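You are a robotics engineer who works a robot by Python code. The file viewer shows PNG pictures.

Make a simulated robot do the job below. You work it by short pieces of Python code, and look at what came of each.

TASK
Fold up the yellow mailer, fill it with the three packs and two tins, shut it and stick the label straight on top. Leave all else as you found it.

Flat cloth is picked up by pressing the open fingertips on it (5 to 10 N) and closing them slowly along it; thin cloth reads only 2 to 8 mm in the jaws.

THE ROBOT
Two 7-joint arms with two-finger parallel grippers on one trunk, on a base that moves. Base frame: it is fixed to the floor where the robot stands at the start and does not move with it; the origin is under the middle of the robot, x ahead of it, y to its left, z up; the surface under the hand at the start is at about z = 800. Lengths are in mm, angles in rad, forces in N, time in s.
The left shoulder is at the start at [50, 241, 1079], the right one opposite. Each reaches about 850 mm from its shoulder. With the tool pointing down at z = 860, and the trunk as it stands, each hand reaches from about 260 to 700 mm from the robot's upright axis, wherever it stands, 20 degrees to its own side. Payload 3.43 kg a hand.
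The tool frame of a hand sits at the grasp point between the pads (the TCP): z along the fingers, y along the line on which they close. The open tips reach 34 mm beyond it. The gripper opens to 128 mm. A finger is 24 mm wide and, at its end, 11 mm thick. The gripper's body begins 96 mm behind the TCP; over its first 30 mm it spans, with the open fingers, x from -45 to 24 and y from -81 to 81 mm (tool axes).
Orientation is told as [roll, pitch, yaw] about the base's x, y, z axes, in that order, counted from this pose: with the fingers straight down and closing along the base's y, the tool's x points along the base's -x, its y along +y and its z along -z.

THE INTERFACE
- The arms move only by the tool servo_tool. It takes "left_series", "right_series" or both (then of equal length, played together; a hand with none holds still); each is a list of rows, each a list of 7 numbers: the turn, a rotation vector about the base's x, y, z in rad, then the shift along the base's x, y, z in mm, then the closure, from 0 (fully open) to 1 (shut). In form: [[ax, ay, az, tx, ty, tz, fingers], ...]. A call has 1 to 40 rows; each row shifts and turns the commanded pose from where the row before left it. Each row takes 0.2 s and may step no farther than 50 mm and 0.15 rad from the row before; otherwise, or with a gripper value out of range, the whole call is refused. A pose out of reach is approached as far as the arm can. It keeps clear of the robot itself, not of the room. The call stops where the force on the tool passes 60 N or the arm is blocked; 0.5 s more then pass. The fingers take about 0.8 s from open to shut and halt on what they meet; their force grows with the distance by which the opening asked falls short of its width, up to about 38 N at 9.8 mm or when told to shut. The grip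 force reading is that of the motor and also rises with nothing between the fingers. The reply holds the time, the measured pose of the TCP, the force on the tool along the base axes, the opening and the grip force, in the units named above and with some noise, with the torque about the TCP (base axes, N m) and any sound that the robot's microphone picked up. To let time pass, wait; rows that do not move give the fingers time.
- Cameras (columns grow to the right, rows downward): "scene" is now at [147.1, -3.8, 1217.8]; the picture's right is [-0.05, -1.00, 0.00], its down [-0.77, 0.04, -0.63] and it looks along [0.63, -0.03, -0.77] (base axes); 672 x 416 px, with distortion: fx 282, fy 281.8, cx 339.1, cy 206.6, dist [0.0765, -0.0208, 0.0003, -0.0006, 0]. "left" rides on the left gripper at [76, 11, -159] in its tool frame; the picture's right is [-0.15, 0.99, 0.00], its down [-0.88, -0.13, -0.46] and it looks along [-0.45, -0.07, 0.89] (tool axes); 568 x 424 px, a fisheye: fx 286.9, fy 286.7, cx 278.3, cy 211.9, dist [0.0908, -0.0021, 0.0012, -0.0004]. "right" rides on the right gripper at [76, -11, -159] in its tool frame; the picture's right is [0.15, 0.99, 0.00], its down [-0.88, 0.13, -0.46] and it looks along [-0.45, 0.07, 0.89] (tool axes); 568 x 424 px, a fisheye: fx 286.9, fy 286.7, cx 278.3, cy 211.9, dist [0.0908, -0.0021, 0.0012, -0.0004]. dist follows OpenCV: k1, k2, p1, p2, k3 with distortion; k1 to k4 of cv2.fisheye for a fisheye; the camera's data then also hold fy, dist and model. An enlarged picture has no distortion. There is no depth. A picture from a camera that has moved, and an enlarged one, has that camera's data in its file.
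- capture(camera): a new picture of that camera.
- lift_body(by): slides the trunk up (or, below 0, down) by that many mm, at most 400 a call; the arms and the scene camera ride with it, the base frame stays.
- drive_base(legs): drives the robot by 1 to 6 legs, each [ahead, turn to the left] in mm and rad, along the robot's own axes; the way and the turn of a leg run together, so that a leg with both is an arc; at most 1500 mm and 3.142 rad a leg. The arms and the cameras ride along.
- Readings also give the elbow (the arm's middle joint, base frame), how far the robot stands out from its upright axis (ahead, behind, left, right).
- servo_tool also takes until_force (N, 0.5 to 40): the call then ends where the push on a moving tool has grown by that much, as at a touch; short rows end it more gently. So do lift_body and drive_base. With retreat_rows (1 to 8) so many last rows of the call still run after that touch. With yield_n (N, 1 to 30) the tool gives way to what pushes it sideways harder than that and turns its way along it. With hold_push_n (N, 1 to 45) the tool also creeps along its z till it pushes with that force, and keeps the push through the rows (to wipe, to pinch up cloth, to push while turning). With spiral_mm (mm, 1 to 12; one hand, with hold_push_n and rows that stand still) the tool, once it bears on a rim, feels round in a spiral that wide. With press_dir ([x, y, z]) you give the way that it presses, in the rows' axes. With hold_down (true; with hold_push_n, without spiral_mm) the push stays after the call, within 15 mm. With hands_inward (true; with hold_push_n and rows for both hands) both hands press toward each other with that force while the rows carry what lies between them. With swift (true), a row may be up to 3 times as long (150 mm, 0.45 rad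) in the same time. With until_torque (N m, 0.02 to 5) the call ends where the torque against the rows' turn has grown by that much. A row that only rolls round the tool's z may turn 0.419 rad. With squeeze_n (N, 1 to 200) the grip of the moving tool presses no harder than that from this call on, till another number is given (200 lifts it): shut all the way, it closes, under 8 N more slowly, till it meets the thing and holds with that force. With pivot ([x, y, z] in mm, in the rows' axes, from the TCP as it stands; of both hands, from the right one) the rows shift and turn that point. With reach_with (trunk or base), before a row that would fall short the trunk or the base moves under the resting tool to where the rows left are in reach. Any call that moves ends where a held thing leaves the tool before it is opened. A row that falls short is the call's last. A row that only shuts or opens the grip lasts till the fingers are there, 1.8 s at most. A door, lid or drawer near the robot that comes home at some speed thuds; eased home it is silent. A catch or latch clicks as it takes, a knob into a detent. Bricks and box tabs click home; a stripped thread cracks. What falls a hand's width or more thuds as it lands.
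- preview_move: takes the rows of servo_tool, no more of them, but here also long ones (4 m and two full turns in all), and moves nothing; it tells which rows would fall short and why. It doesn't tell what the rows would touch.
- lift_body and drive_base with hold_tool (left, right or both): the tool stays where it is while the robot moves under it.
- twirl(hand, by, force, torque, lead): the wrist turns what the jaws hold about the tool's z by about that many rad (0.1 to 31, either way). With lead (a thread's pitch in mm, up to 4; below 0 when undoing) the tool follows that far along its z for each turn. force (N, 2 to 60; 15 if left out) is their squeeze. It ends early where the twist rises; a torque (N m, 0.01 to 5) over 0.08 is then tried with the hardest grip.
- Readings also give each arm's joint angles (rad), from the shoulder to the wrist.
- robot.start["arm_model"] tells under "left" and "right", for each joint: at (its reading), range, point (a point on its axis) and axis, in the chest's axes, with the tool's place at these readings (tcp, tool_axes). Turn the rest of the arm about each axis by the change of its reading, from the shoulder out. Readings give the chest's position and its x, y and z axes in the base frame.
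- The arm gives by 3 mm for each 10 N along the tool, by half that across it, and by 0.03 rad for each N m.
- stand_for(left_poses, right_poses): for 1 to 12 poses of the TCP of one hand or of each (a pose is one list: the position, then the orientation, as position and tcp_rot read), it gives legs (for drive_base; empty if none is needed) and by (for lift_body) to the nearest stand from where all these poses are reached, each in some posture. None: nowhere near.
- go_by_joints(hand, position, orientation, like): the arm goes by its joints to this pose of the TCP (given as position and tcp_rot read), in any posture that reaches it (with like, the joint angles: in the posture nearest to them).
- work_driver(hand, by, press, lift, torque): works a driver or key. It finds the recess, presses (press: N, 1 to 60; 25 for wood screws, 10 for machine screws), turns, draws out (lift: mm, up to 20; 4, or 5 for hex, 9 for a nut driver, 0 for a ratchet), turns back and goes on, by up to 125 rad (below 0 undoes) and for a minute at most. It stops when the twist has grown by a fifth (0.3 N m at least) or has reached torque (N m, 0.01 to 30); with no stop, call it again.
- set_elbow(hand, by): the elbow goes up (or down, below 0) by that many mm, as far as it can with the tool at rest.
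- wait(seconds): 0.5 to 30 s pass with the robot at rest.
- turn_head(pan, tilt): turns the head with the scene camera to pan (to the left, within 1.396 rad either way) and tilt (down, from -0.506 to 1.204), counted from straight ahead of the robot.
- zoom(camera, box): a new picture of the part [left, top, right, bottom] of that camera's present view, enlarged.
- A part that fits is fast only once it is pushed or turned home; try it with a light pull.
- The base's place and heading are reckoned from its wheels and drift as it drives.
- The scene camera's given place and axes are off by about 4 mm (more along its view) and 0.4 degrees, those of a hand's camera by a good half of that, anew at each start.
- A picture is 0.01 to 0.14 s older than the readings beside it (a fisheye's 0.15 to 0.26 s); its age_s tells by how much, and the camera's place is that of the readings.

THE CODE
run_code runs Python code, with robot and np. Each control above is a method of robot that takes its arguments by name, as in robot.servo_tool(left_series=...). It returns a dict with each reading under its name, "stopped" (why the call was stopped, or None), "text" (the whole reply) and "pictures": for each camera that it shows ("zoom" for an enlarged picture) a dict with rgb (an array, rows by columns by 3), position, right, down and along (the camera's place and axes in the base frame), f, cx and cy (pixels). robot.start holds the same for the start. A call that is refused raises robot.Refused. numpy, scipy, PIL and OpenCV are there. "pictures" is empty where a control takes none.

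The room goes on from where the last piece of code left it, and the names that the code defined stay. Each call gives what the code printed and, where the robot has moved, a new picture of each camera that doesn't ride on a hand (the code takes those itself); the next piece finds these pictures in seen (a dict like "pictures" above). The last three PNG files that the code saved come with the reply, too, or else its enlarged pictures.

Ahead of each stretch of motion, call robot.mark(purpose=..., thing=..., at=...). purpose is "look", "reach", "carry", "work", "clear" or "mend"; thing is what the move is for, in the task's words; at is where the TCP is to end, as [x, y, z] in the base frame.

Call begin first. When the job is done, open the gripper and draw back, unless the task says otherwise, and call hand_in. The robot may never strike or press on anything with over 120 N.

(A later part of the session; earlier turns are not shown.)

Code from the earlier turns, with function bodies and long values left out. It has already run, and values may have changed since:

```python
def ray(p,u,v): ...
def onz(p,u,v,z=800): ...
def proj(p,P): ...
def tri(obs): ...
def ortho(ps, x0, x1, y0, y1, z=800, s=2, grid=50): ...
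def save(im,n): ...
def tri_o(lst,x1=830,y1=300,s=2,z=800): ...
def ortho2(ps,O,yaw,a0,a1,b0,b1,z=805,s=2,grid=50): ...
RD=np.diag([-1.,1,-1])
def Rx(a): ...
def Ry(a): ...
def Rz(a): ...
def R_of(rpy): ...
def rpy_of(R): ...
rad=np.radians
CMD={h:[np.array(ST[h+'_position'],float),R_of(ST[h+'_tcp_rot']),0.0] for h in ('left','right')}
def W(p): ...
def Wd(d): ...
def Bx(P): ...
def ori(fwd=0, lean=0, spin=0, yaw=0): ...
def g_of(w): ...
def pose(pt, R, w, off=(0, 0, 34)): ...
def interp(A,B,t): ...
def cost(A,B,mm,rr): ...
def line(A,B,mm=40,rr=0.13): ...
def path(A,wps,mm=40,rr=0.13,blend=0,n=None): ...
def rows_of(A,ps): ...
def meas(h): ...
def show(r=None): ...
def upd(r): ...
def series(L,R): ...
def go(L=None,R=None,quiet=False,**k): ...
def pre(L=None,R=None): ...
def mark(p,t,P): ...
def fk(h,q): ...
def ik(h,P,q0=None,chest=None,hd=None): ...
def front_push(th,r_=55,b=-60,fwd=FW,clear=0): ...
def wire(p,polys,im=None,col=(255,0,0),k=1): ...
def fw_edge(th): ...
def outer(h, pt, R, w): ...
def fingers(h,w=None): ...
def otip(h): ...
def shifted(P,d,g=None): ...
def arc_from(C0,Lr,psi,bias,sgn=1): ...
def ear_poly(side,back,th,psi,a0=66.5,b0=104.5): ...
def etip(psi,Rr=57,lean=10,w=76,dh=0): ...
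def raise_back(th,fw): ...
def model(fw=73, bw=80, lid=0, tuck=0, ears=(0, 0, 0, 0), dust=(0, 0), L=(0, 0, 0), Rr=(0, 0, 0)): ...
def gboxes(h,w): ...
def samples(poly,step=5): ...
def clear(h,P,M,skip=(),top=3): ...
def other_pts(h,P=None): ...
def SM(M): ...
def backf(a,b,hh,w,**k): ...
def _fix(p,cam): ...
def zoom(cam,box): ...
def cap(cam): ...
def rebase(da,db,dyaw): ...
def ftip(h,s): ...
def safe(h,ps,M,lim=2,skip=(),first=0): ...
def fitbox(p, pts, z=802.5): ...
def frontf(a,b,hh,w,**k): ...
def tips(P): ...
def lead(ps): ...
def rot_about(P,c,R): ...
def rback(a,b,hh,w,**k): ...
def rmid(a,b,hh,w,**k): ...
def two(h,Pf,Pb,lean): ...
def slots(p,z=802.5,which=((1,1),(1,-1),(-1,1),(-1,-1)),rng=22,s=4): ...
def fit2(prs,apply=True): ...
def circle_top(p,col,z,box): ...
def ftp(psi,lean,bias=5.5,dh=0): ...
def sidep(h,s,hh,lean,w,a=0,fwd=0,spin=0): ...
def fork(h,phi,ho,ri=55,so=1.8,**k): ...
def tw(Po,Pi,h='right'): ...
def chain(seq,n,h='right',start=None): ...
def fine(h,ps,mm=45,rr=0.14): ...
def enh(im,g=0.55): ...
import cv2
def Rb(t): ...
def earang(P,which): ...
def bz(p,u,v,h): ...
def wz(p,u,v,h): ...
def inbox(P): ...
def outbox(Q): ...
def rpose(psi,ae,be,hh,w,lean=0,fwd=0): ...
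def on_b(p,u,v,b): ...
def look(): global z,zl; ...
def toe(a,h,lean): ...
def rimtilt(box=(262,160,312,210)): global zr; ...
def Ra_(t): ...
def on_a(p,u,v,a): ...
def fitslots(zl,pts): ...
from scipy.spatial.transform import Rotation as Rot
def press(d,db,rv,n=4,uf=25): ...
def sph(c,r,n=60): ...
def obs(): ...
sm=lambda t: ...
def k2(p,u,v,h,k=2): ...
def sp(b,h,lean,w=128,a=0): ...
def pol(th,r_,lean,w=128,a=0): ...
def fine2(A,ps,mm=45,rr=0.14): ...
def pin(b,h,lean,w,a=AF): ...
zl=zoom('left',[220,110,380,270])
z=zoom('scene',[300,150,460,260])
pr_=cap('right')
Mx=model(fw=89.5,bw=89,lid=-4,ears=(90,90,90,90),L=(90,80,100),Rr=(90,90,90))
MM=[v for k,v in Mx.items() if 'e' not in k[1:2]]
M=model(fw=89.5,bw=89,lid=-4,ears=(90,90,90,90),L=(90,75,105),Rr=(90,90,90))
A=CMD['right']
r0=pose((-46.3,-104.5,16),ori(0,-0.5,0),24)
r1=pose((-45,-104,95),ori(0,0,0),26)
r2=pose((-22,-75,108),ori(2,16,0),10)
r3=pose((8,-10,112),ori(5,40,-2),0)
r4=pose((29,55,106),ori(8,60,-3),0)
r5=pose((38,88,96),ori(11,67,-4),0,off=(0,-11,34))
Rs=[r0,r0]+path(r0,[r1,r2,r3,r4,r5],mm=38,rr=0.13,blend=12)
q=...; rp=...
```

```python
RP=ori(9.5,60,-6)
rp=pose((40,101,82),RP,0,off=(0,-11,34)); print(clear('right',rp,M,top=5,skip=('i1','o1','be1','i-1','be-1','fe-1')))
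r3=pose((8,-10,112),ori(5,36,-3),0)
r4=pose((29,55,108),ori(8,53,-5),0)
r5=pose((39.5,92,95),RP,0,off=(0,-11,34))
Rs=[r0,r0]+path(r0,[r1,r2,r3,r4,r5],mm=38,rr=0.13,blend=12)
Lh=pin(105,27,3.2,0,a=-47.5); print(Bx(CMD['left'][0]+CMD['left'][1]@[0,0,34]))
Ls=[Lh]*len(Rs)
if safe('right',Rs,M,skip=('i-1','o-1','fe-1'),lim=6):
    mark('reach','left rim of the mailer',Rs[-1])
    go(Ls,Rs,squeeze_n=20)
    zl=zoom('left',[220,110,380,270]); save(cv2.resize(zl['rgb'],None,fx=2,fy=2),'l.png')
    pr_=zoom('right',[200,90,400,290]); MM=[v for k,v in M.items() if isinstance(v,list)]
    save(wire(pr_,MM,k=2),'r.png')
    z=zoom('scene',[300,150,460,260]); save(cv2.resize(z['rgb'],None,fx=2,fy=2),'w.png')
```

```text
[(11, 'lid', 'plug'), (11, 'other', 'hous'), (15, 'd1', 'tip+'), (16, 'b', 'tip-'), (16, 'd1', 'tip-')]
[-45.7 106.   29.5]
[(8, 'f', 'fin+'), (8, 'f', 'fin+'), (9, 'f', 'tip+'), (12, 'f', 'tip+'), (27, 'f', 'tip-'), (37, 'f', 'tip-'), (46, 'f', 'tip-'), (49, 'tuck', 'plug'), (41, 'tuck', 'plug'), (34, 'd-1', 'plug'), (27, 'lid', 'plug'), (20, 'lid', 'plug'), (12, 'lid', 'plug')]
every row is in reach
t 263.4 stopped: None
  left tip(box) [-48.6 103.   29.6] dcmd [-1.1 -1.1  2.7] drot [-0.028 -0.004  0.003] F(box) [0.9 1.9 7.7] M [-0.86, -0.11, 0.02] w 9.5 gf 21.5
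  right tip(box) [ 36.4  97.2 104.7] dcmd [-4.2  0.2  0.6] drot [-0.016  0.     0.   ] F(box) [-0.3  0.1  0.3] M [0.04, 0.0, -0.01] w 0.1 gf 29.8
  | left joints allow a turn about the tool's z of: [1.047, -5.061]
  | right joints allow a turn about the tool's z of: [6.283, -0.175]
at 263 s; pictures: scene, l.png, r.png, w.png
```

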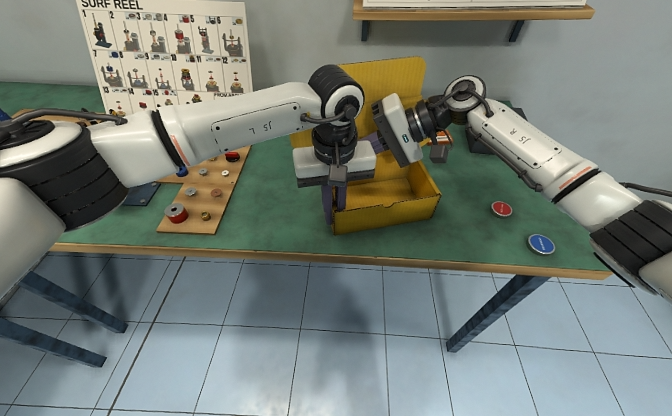

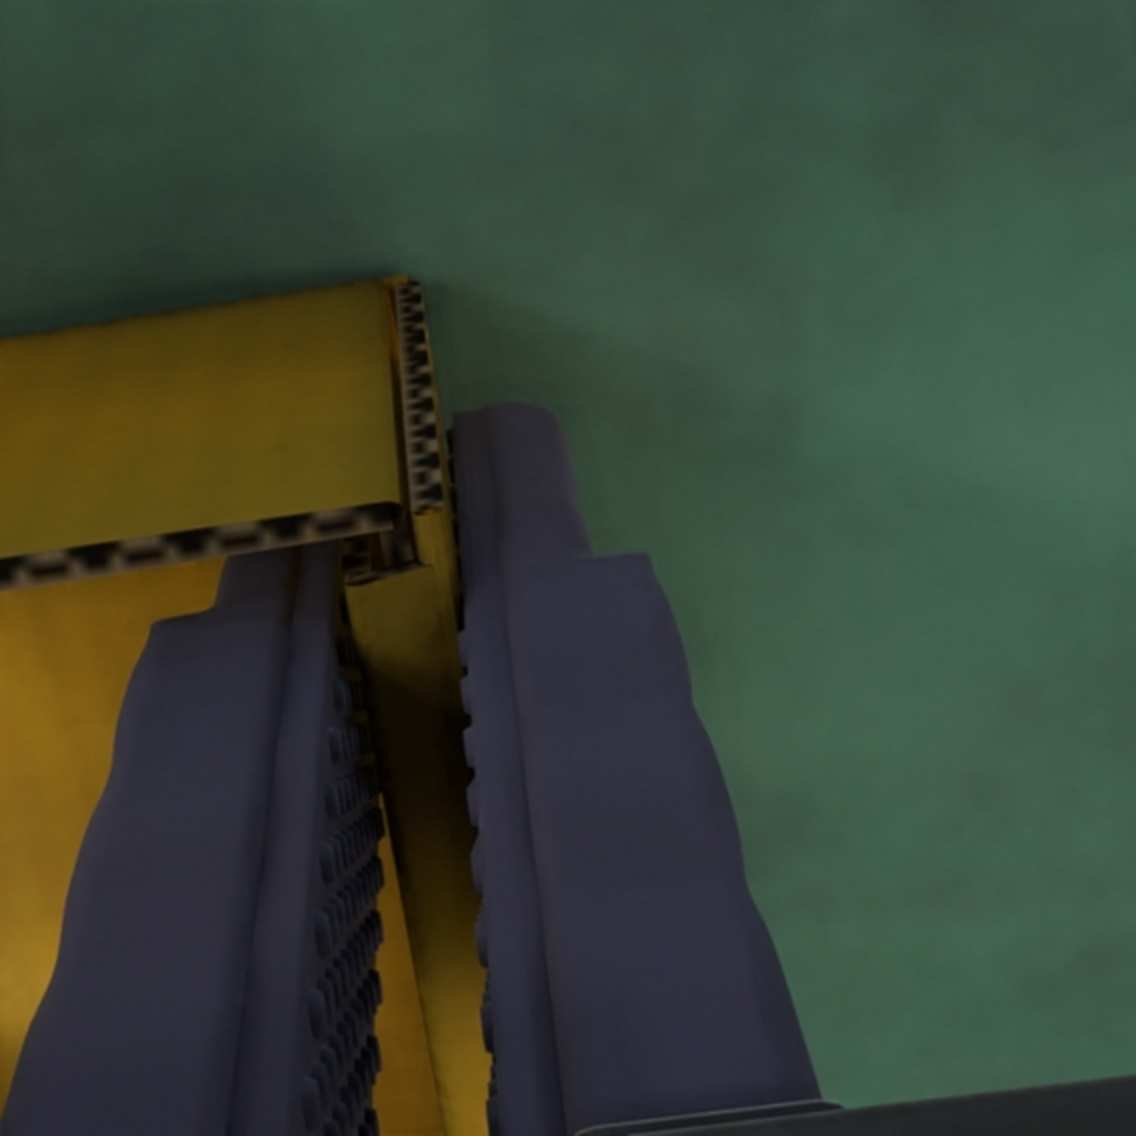

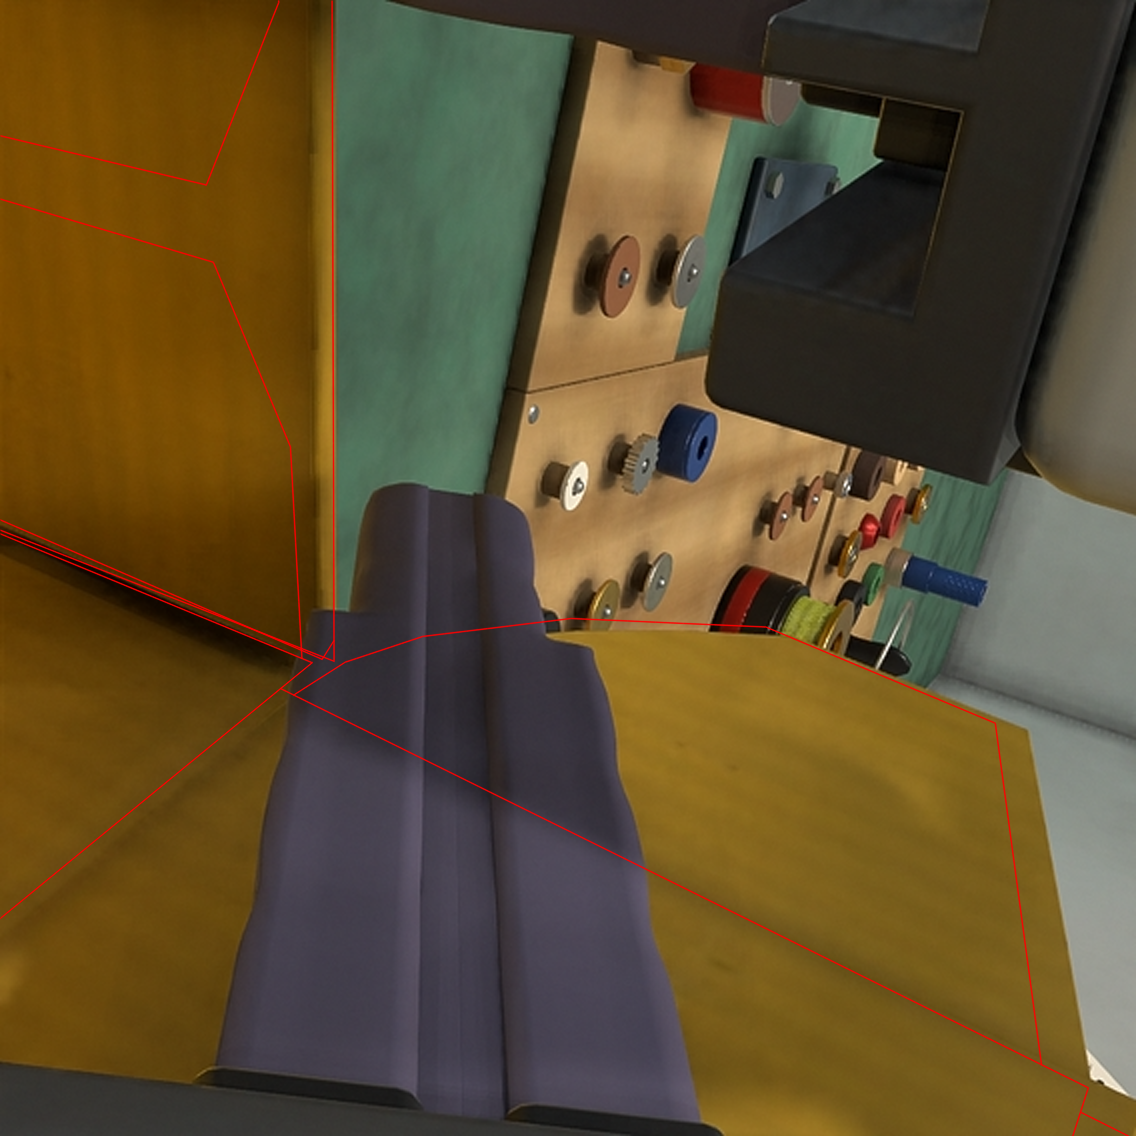

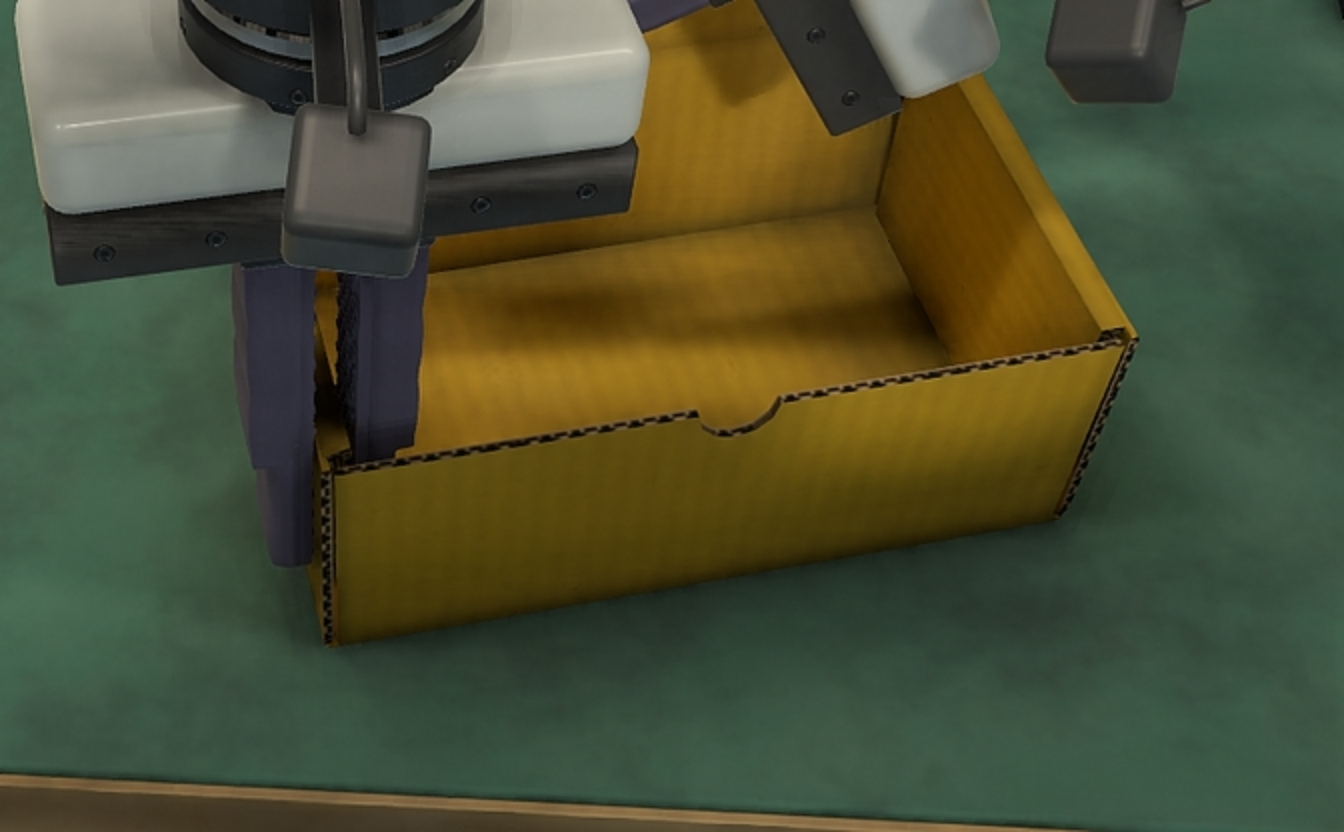

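```python
z2=zoom('right',[235,150,305,220]); save(cv2.resize(enh(z2['rgb'],0.75),None,fx=2,fy=2,interpolation=cv2.INTER_CUBIC),'r.png')
print('cam',Bx(pr_['position']).round(1))
for nm,uv in (('in',(315,480)),('out',(334,480)),('in0',(313,60)),('out0',(334,60))):
    print(nm,[np.round(k2(pr_,*uv,h),1).tolist() for h in (81,83.5)])
m=meas('right'); print('corner',Bx(m[0]+m[1]@np.array([0,-11,34.])).round(1),[Bx(m[0]+m[1]@np.array([x,-11,34.])).round(1) for x in (-12,12)])
```

```text
cam [-70.6 -56.  193.5]
in [[33.5, 102.6, 81.0], [31.2, 99.1, 83.5]]
out [[35.6, 107.5, 81.0], [33.2, 103.9, 83.5]]
in0 [[-24.0, 103.2, 81.0], [-25.0, 99.7, 83.5]]
out0 [[-23.2, 107.7, 81.0], [-24.2, 104.1, 83.5]]
corner [35.3 91.8 95.2] [array([47. , 89.4, 95.1]), array([23.5, 94.1, 95.3])]
at 263 s; pictures: r.png
```

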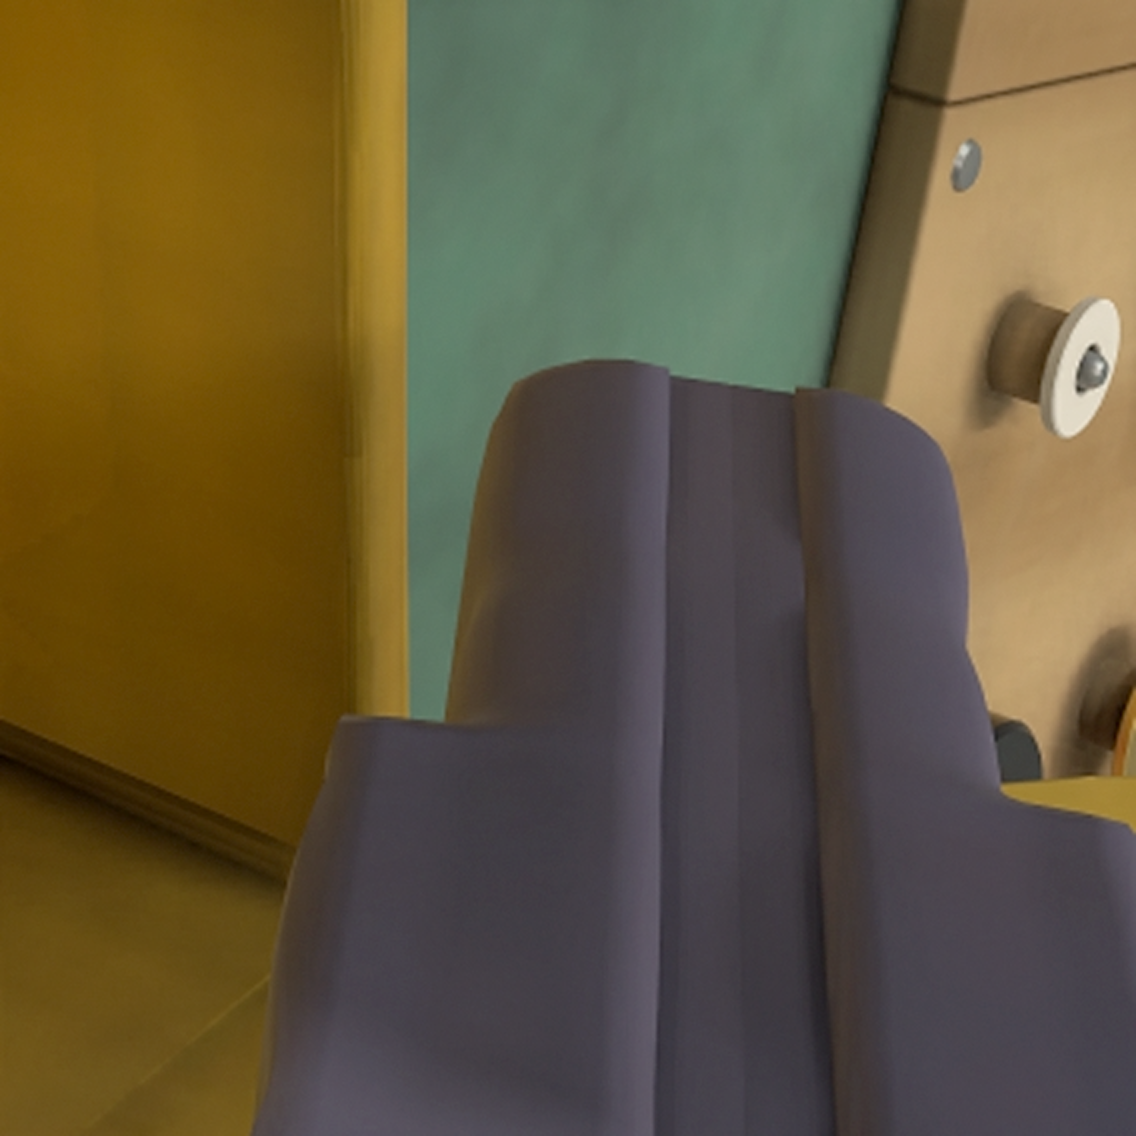

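```python
T0=pose((42,101.2,83.3),RP,0,off=(0,-11,34))
def pressR(f,db=0,da=0):
    R=Rot.from_rotvec(Wd(np.array([-0.072,0.04,0])*f)).as_matrix()@T0[1]
    return [T0[0]+Wd((-0.7*f+da,-6*f+db,-35.8*f)),R,1.0]
def repR():
    m=meas('right'); print('corner',Bx(m[0]+m[1]@np.array([0,-11,34.])).round(1),clear('right',m,M,top=3,skip=('i1','o1','be1')))
Rs=[pose((42,99.5,89),RP,0,off=(0,-11,34)),shifted(T0,(0,0,2)),T0,pressR(0.1),pressR(0.22),pressR(0.22)]
mark('work','left rim of the mailer',T0)
go(R=Rs); repR()
z2=zoom('right',[235,150,305,220]); save(cv2.resize(enh(z2['rgb'],0.75),None,fx=1.5,fy=1.5,interpolation=cv2.INTER_CUBIC),'r.png')
zl=zoom('left',[250,160,310,220]); save(cv2.resize(enh(zl['rgb'],0.7),None,fx=1.5,fy=1.5),'l.png')
```

```text
t 264.9 stopped: None
  left tip(box) [-48.6 102.9  29.5] dcmd [-1.1 -1.2  2.6] drot [-0.028 -0.004  0.003] F(box) [2.  1.4 6.4] M [-0.84, -0.05, 0.03] w 9.5 gf 22.2
  right tip(box) [ 39.8 106.2  89.9] dcmd [-3.1  1.3  5.4] drot [ 0.    -0.002 -0.001] F(box) [-3.4 -2.4 11.4] M [0.26, 0.07, 0.11] w 0.1 gf 29.7
  | right joints allow a turn about the tool's z of: [6.283, -0.175]
corner [ 38.6 100.8  80.5] [(9, 'other', 'hous'), (12, 'lid', 'plug'), (15, 'other', 'rail')]
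at 265 s; pictures: scene, r.png, l.png
```

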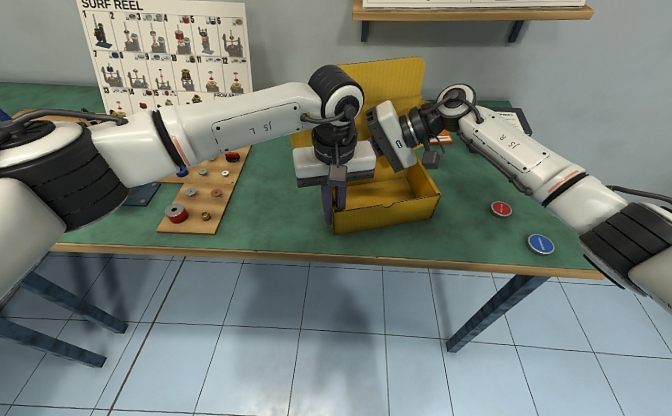

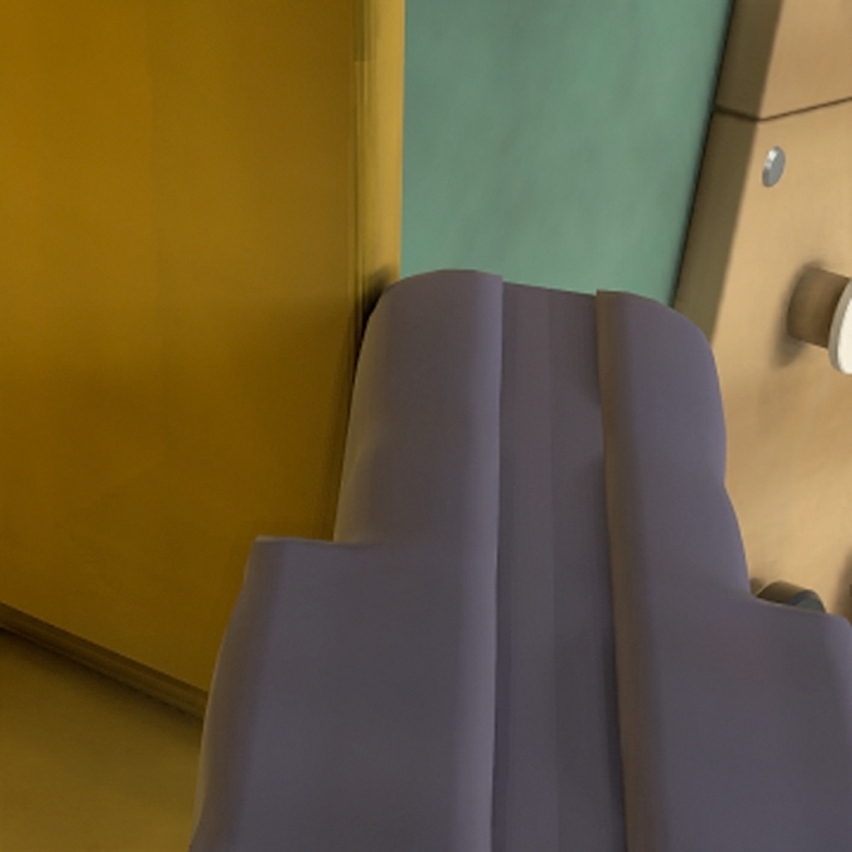

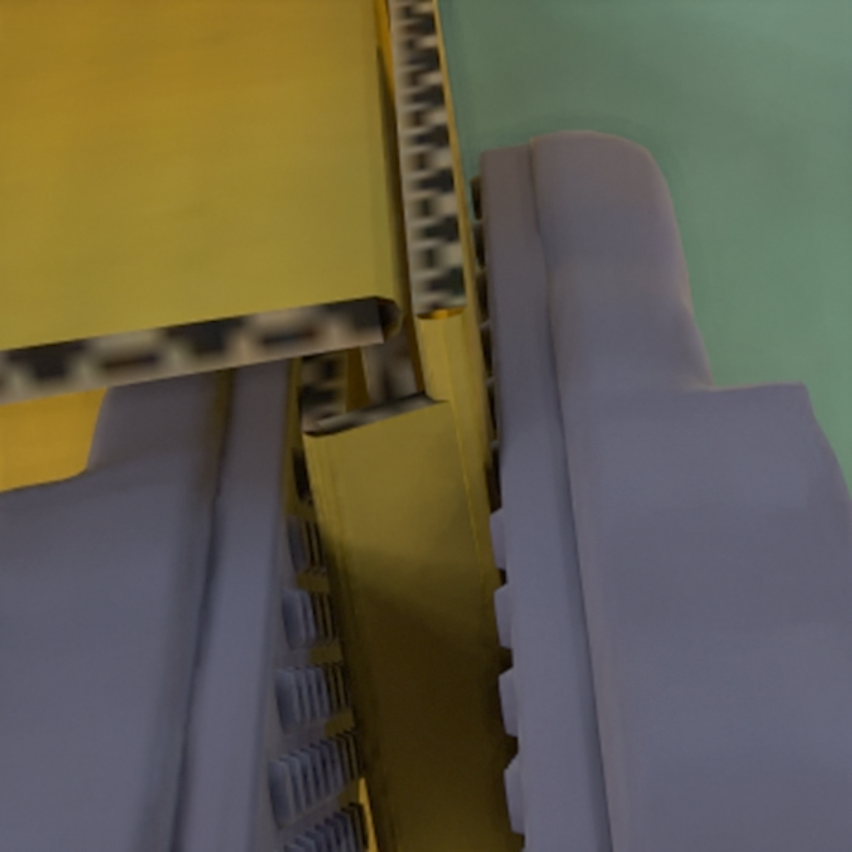

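```python
go(R=[pressR(0.34,da=-1),pressR(0.46,da=-2),pressR(0.58,da=-2),pressR(0.58,da=-2)]); repR()
z2=zoom('right',[235,150,305,220]); save(cv2.resize(enh(z2['rgb'],0.75),None,fx=1.2,fy=1.2,interpolation=cv2.INTER_CUBIC),'r.png')
zl=zoom('left',[250,160,310,220]); save(cv2.resize(enh(zl['rgb'],0.7),None,fx=1.5,fy=1.5),'l.png')
```

```text
t 265.9 stopped: None
  left tip(box) [-49.4 103.1  29.3] dcmd [-2.1 -0.9  2.4] drot [-0.029 -0.008  0.002] F(box) [ 3.5 -0.1  3. ] M [-0.87, -0.22, 0.03] w 9.6 gf 22.0
  right tip(box) [ 40.2 104.3  88.9] dcmd [-0.3  1.5 17.2] drot [ 0.03  -0.008 -0.001] F(box) [-0.4  1.3 26. ] M [0.64, 0.05, -0.1] w 0.1 gf 29.5
  | right joints allow a turn about the tool's z of: [6.283, -0.175]
  | heard: click, click
corner [39.  98.9 79.4] [(11, 'lid', 'plug'), (11, 'other', 'hous'), (16, 'd1', 'tip+')]
at 266 s; pictures: scene, r.png, l.png
```

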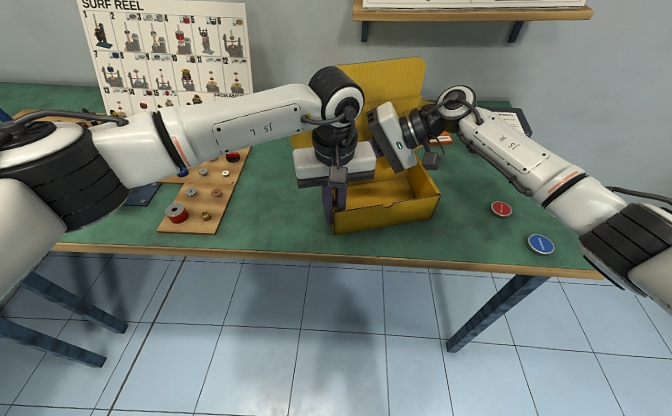

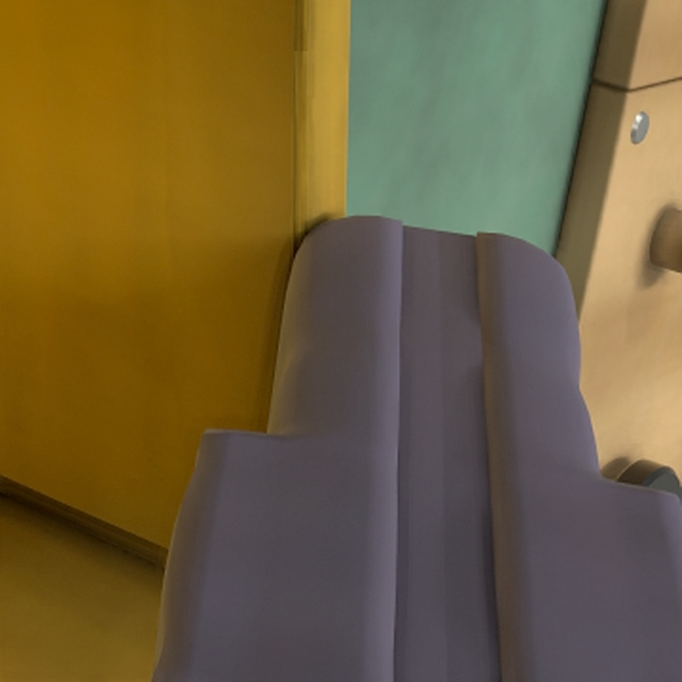

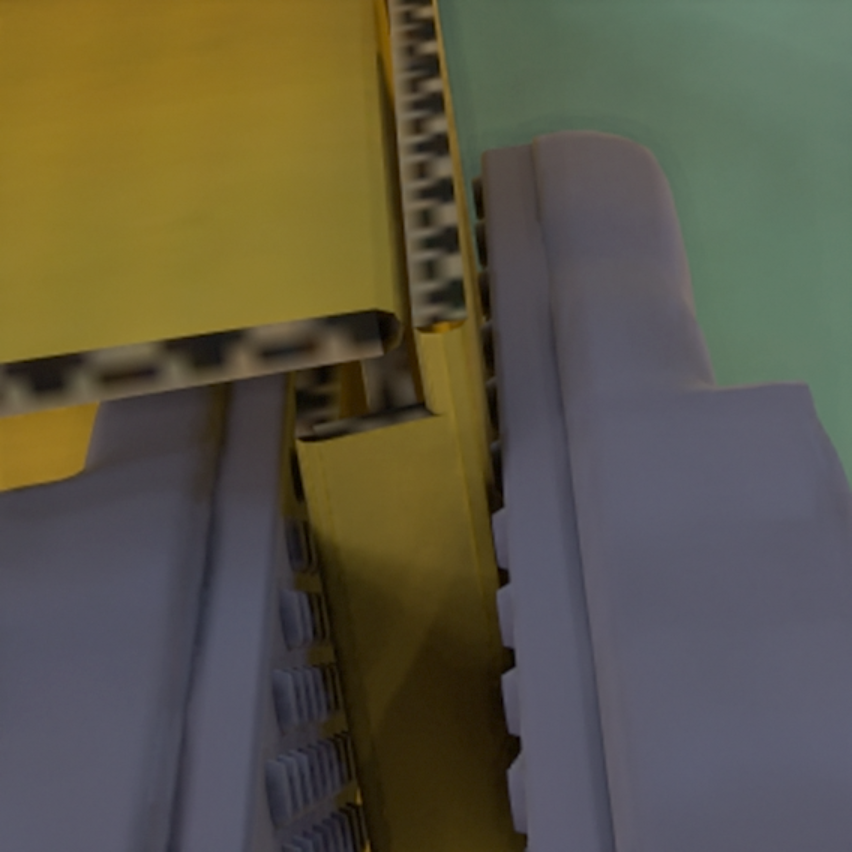

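```python
go(R=[pressR(0.72,da=-2,db=1.2),pressR(0.86,da=-2,db=2),pressR(0.86,da=-2,db=2)]); repR()
z2=zoom('right',[235,150,305,220]); save(cv2.resize(enh(z2['rgb'],0.75),None,fx=1.2,fy=1.2,interpolation=cv2.INTER_CUBIC),'r.png')
zl=zoom('left',[250,160,310,220]); save(cv2.resize(enh(zl['rgb'],0.7),None,fx=1.5,fy=1.5),'l.png')
```

```text
t 266.9 stopped: None
  left tip(box) [-50.  102.6  28.1] dcmd [-2.8 -1.5  1.2] drot [-0.025 -0.012  0.003] F(box) [4.5 0.8 1.1] M [-0.87, -0.24, 0.0] w 9.6 gf 22.1
  right tip(box) [ 39.2 103.9  86.4] dcmd [-1.2  0.9 25. ] drot [ 0.045 -0.014 -0.003] F(box) [-1.8 -0.1 37.4] M [0.92, 0.17, 0.02] w 0.1 gf 29.2
  | right joints allow a turn about the tool's z of: [5.934, -0.175]
corner [37.9 98.4 76.9] [(9, 'other', 'hous'), (11, 'lid', 'plug'), (15, 'other', 'rail')]
at 267 s; pictures: scene, r.png, l.png
```

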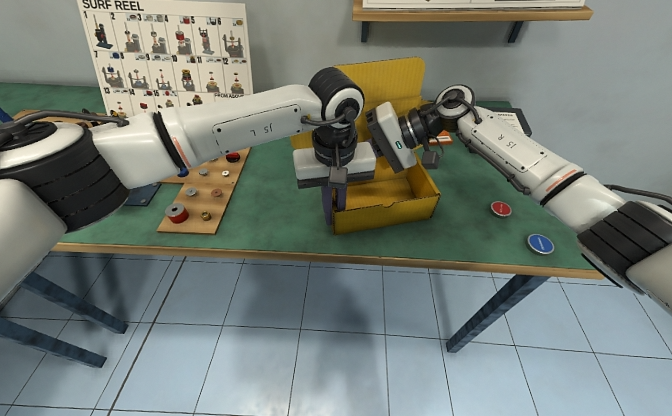

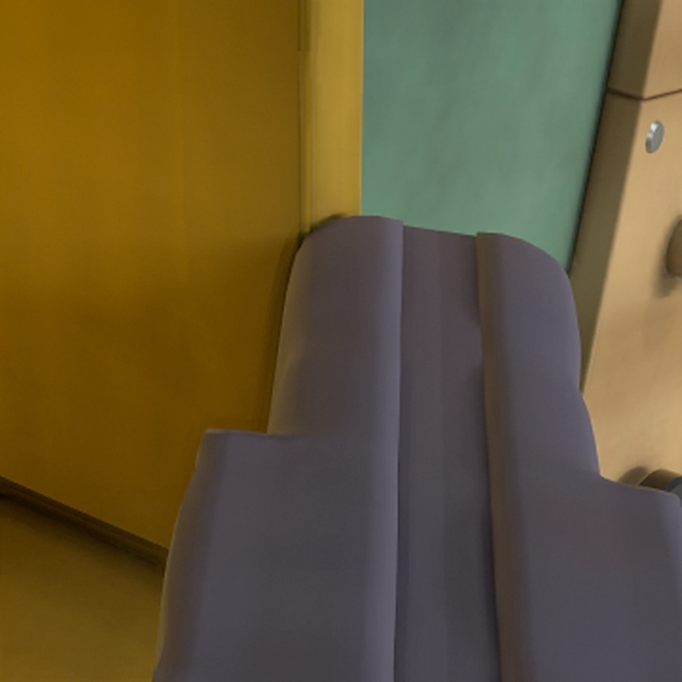

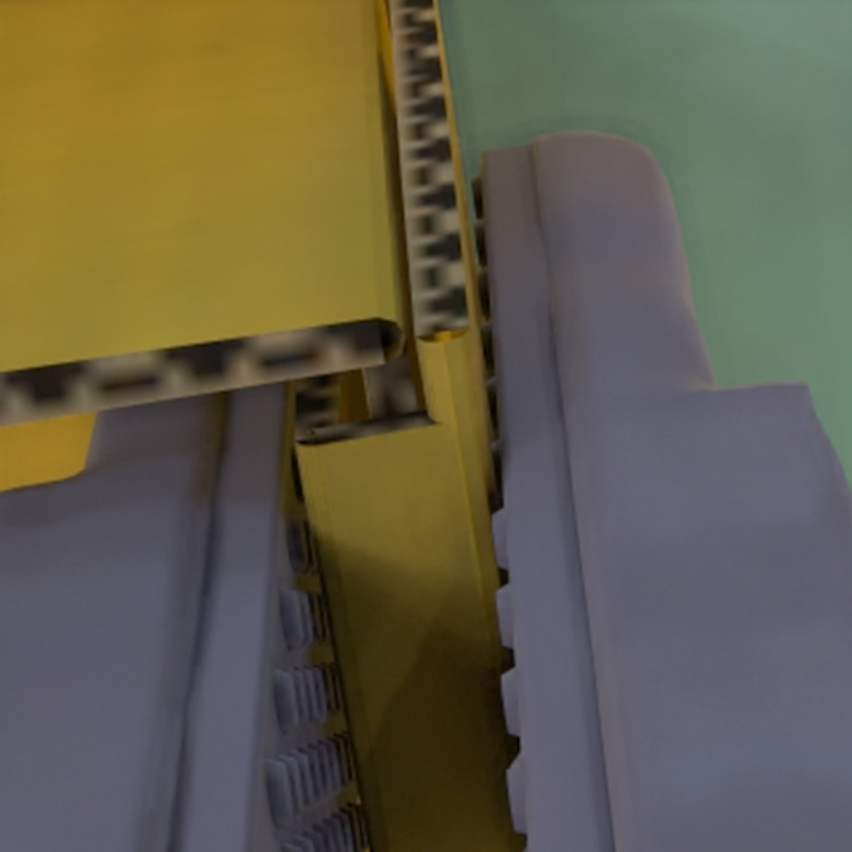

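```python
zt=zoom('scene',[475,190,575,270]); save(cv2.resize(zt['rgb'],None,fx=2,fy=2,interpolation=cv2.INTER_CUBIC),'t.png')
print(zt['rgb'].shape, zt['position'])
```

```text
(416, 672, 3) [ 143.8   -3.6 1296.5]
at 267 s; pictures: t.png
```

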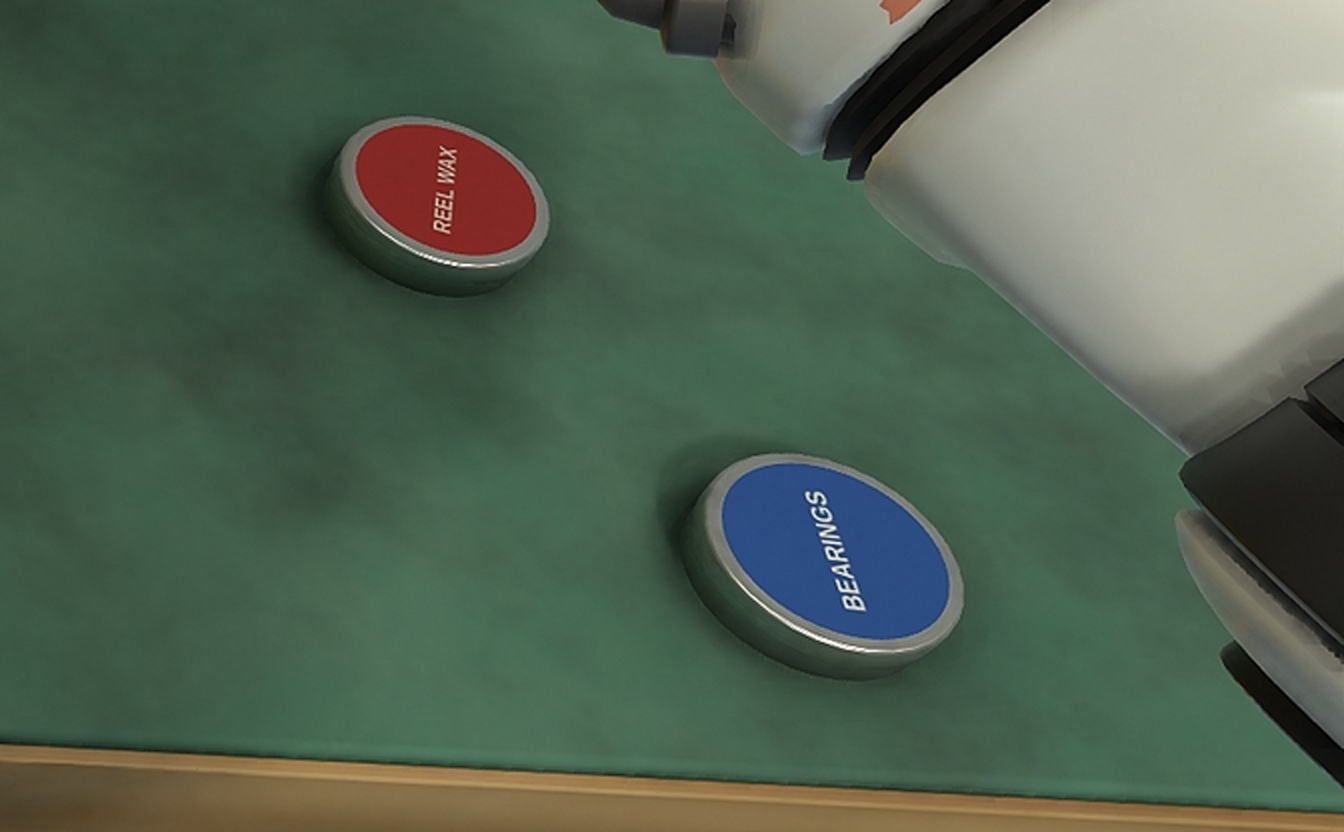

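```python
def w2(p,u,v,h,k=2): return wz(p,(u+.5)/k-.5,(v+.5)/k-.5,h)
def circ(P):
    P=np.array(P)[:,:2]; A=np.c_[2*P,np.ones(len(P))]; s=np.linalg.lstsq(A,(P**2).sum(1),rcond=None)[0]; c=s[:2]; r=np.sqrt(s[2]+c@c); return c,r,np.abs(np.linalg.norm(P-c,axis=1)-r).max()
tops={'red':[(410,116),(480,135),(535,180),(550,220),(520,258),(470,268),(400,248),(350,205),(338,165),(365,127)],
      'blue':[(790,453),(870,475),(940,535),(964,595),(935,642),(875,656),(790,630),(725,570),(703,515),(735,465)]}
bots={'red':[(335,225),(385,277),(450,297),(500,287)],'blue':[(688,570),(740,640),(850,681),(900,670)]}
TIN={}
for k in tops:
    best=None
    for h in np.arange(8,26,0.5):
        c,r,e=circ([w2(zt,u,v,h) for u,v in tops[k]])
        eb=np.mean([np.linalg.norm(w2(zt,u,v,0)[:2]-c)-r for u,v in bots[k]])
        if best is None or abs(eb)<abs(best[0]): best=(eb,h,c,r,e)
    print(k,best); TIN[k]=best
```

```text
red (np.float64(-0.06230270270278826), np.float64(9.0), array([ 524.15514673, -376.39693082]), np.float64(20.774936990972172), np.float64(0.4440140869769067))
blue (np.float64(0.07719206402741463), np.float64(9.0), array([ 432.87110261, -414.77863521]), np.float64(22.8376626927304), np.float64(0.41122168084955035))
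at 267 s; pictures: none, as the robot has not moved
```

```python
def wori(yaw=0,fwd=0,lean=0): return Rz(yaw)@Rx(rad(lean))@Ry(-rad(fwd))@RD
def wpose(P,R,w,off=(0,0,34)): return [np.array(P,float)-R@np.asarray(off,float),R,g_of(w)]
blue=np.array([431.5,-413.5]); red=np.array([522.5,-375.])
Rs=[pressR(0.5,da=-2,db=1),pressR(0.1,da=-2),pose((39,94,93),RP,0,off=(0,-11,34))]
Rs+=path(Rs[-1],[pose((29,55,110),ori(8,53,-5),0),pose((5,-20,122),ori(8,32,-3),10),pose((-60,-180,120),ori(11,6,-8),55),wpose((*blue,865),wori(-0.1,12),72)],mm=45,rr=0.13,blend=30)
l0=pin(102,29,0.5,24,a=-49); l1=pin(102,100,0,26,a=-48); l2=wpose((520,190,960),wori(0,20),75)
Ls=[CMD['left']]*4+[l0,l0]+path(l0,[l1,l2],mm=36,rr=0.12,blend=14)
n=max(len(Ls),len(Rs)); Ls+=[Ls[-1]]*(n-len(Ls)); Rs+=[Rs[-1]]*(n-len(Rs))
print(n)
Mn={k:v for k,v in M.items() if k!='other'}
print([clear('right',r_,{'o':other_pts('left',l_)},top=1)[0][0] for l_,r_ in zip(Ls,Rs)])
print([clear('right',p,Mn,top=1)[0] for p in Rs[2:]])
print([clear('left',p,Mn,top=1,skip=('i1','o1','fe1'))[0] for p in Ls[4:]])
r=pre(Ls,Rs)
```

```text
14
[6, 5, 13, 21, 28, 32, 41, 67, 125, 187, 248, 310, 372, 435]
[(13, 'lid', 'plug'), (22, 'lid', 'plug'), (32, 'lid', 'plug'), (42, 'tuck', 'plug'), (55, 'tuck', 'plug'), (31, 'i-1', 'tip-'), (40, 'i-1', 'tip-'), (46, 'i-1', 'tip+'), (61, 'o-1', 'tip+'), (87, 'o-1', 'tip+'), (122, 'o-1', 'tip+'), (158, 'o-1', 'fin+')]
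[(5, 'f', 'tip-'), (5, 'f', 'tip-'), (6, 'f', 'tip-'), (20, 'f', 'tip-'), (34, 'f', 'tip-'), (55, 'f', 'tip-'), (83, 'f', 'tip-'), (84, 'd1', 'tip-'), (92, 'd1', 'tip-'), (108, 'd1', 'tip-')]
every row is in reach
at 267 s; pictures: scene
```

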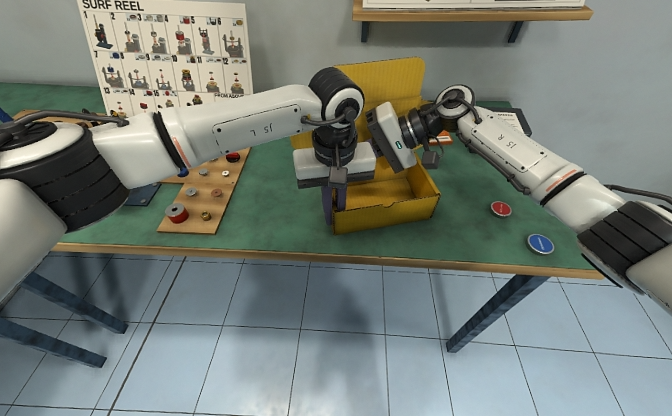

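```python
mark('reach','blue tin',Rs[-1])
go(Ls,Rs)
pr_=cap('right'); pl_=cap('left'); z=zoom('scene',[300,150,460,260])
save(cv2.resize(pr_['rgb'],None,fx=2,fy=2),'r.png'); save(cv2.resize(pl_['rgb'],None,fx=2,fy=2),'l.png'); save(wire(z,MM,k=2),'w.png')
```

```text
t 270.3 stopped: None
  left tip(box) [  2.3 295.7 156.6] dcmd [ 0.9 -0.7 -3.3] drot [-0.004  0.001 -0.003] F(box) [ 0.3 -0.5  0. ] M [-0.02, -0.01, -0.02] w 75.1 gf 0.1
  right tip(box) [-173.5 -291.6   66.3] dcmd [-1.9 -2.9  1.3] drot [-0.009  0.001 -0.008] F(box) [-0.2  0.5  0.2] M [0.01, 0.0, -0.02] w 72.2 gf 0.1
  | left joints allow a turn about the tool's z of: [0.873, -5.236]
  | right joints allow a turn about the tool's z of: [5.411, -0.524]
at 270 s; pictures: scene, r.png, l.png, w.png
```

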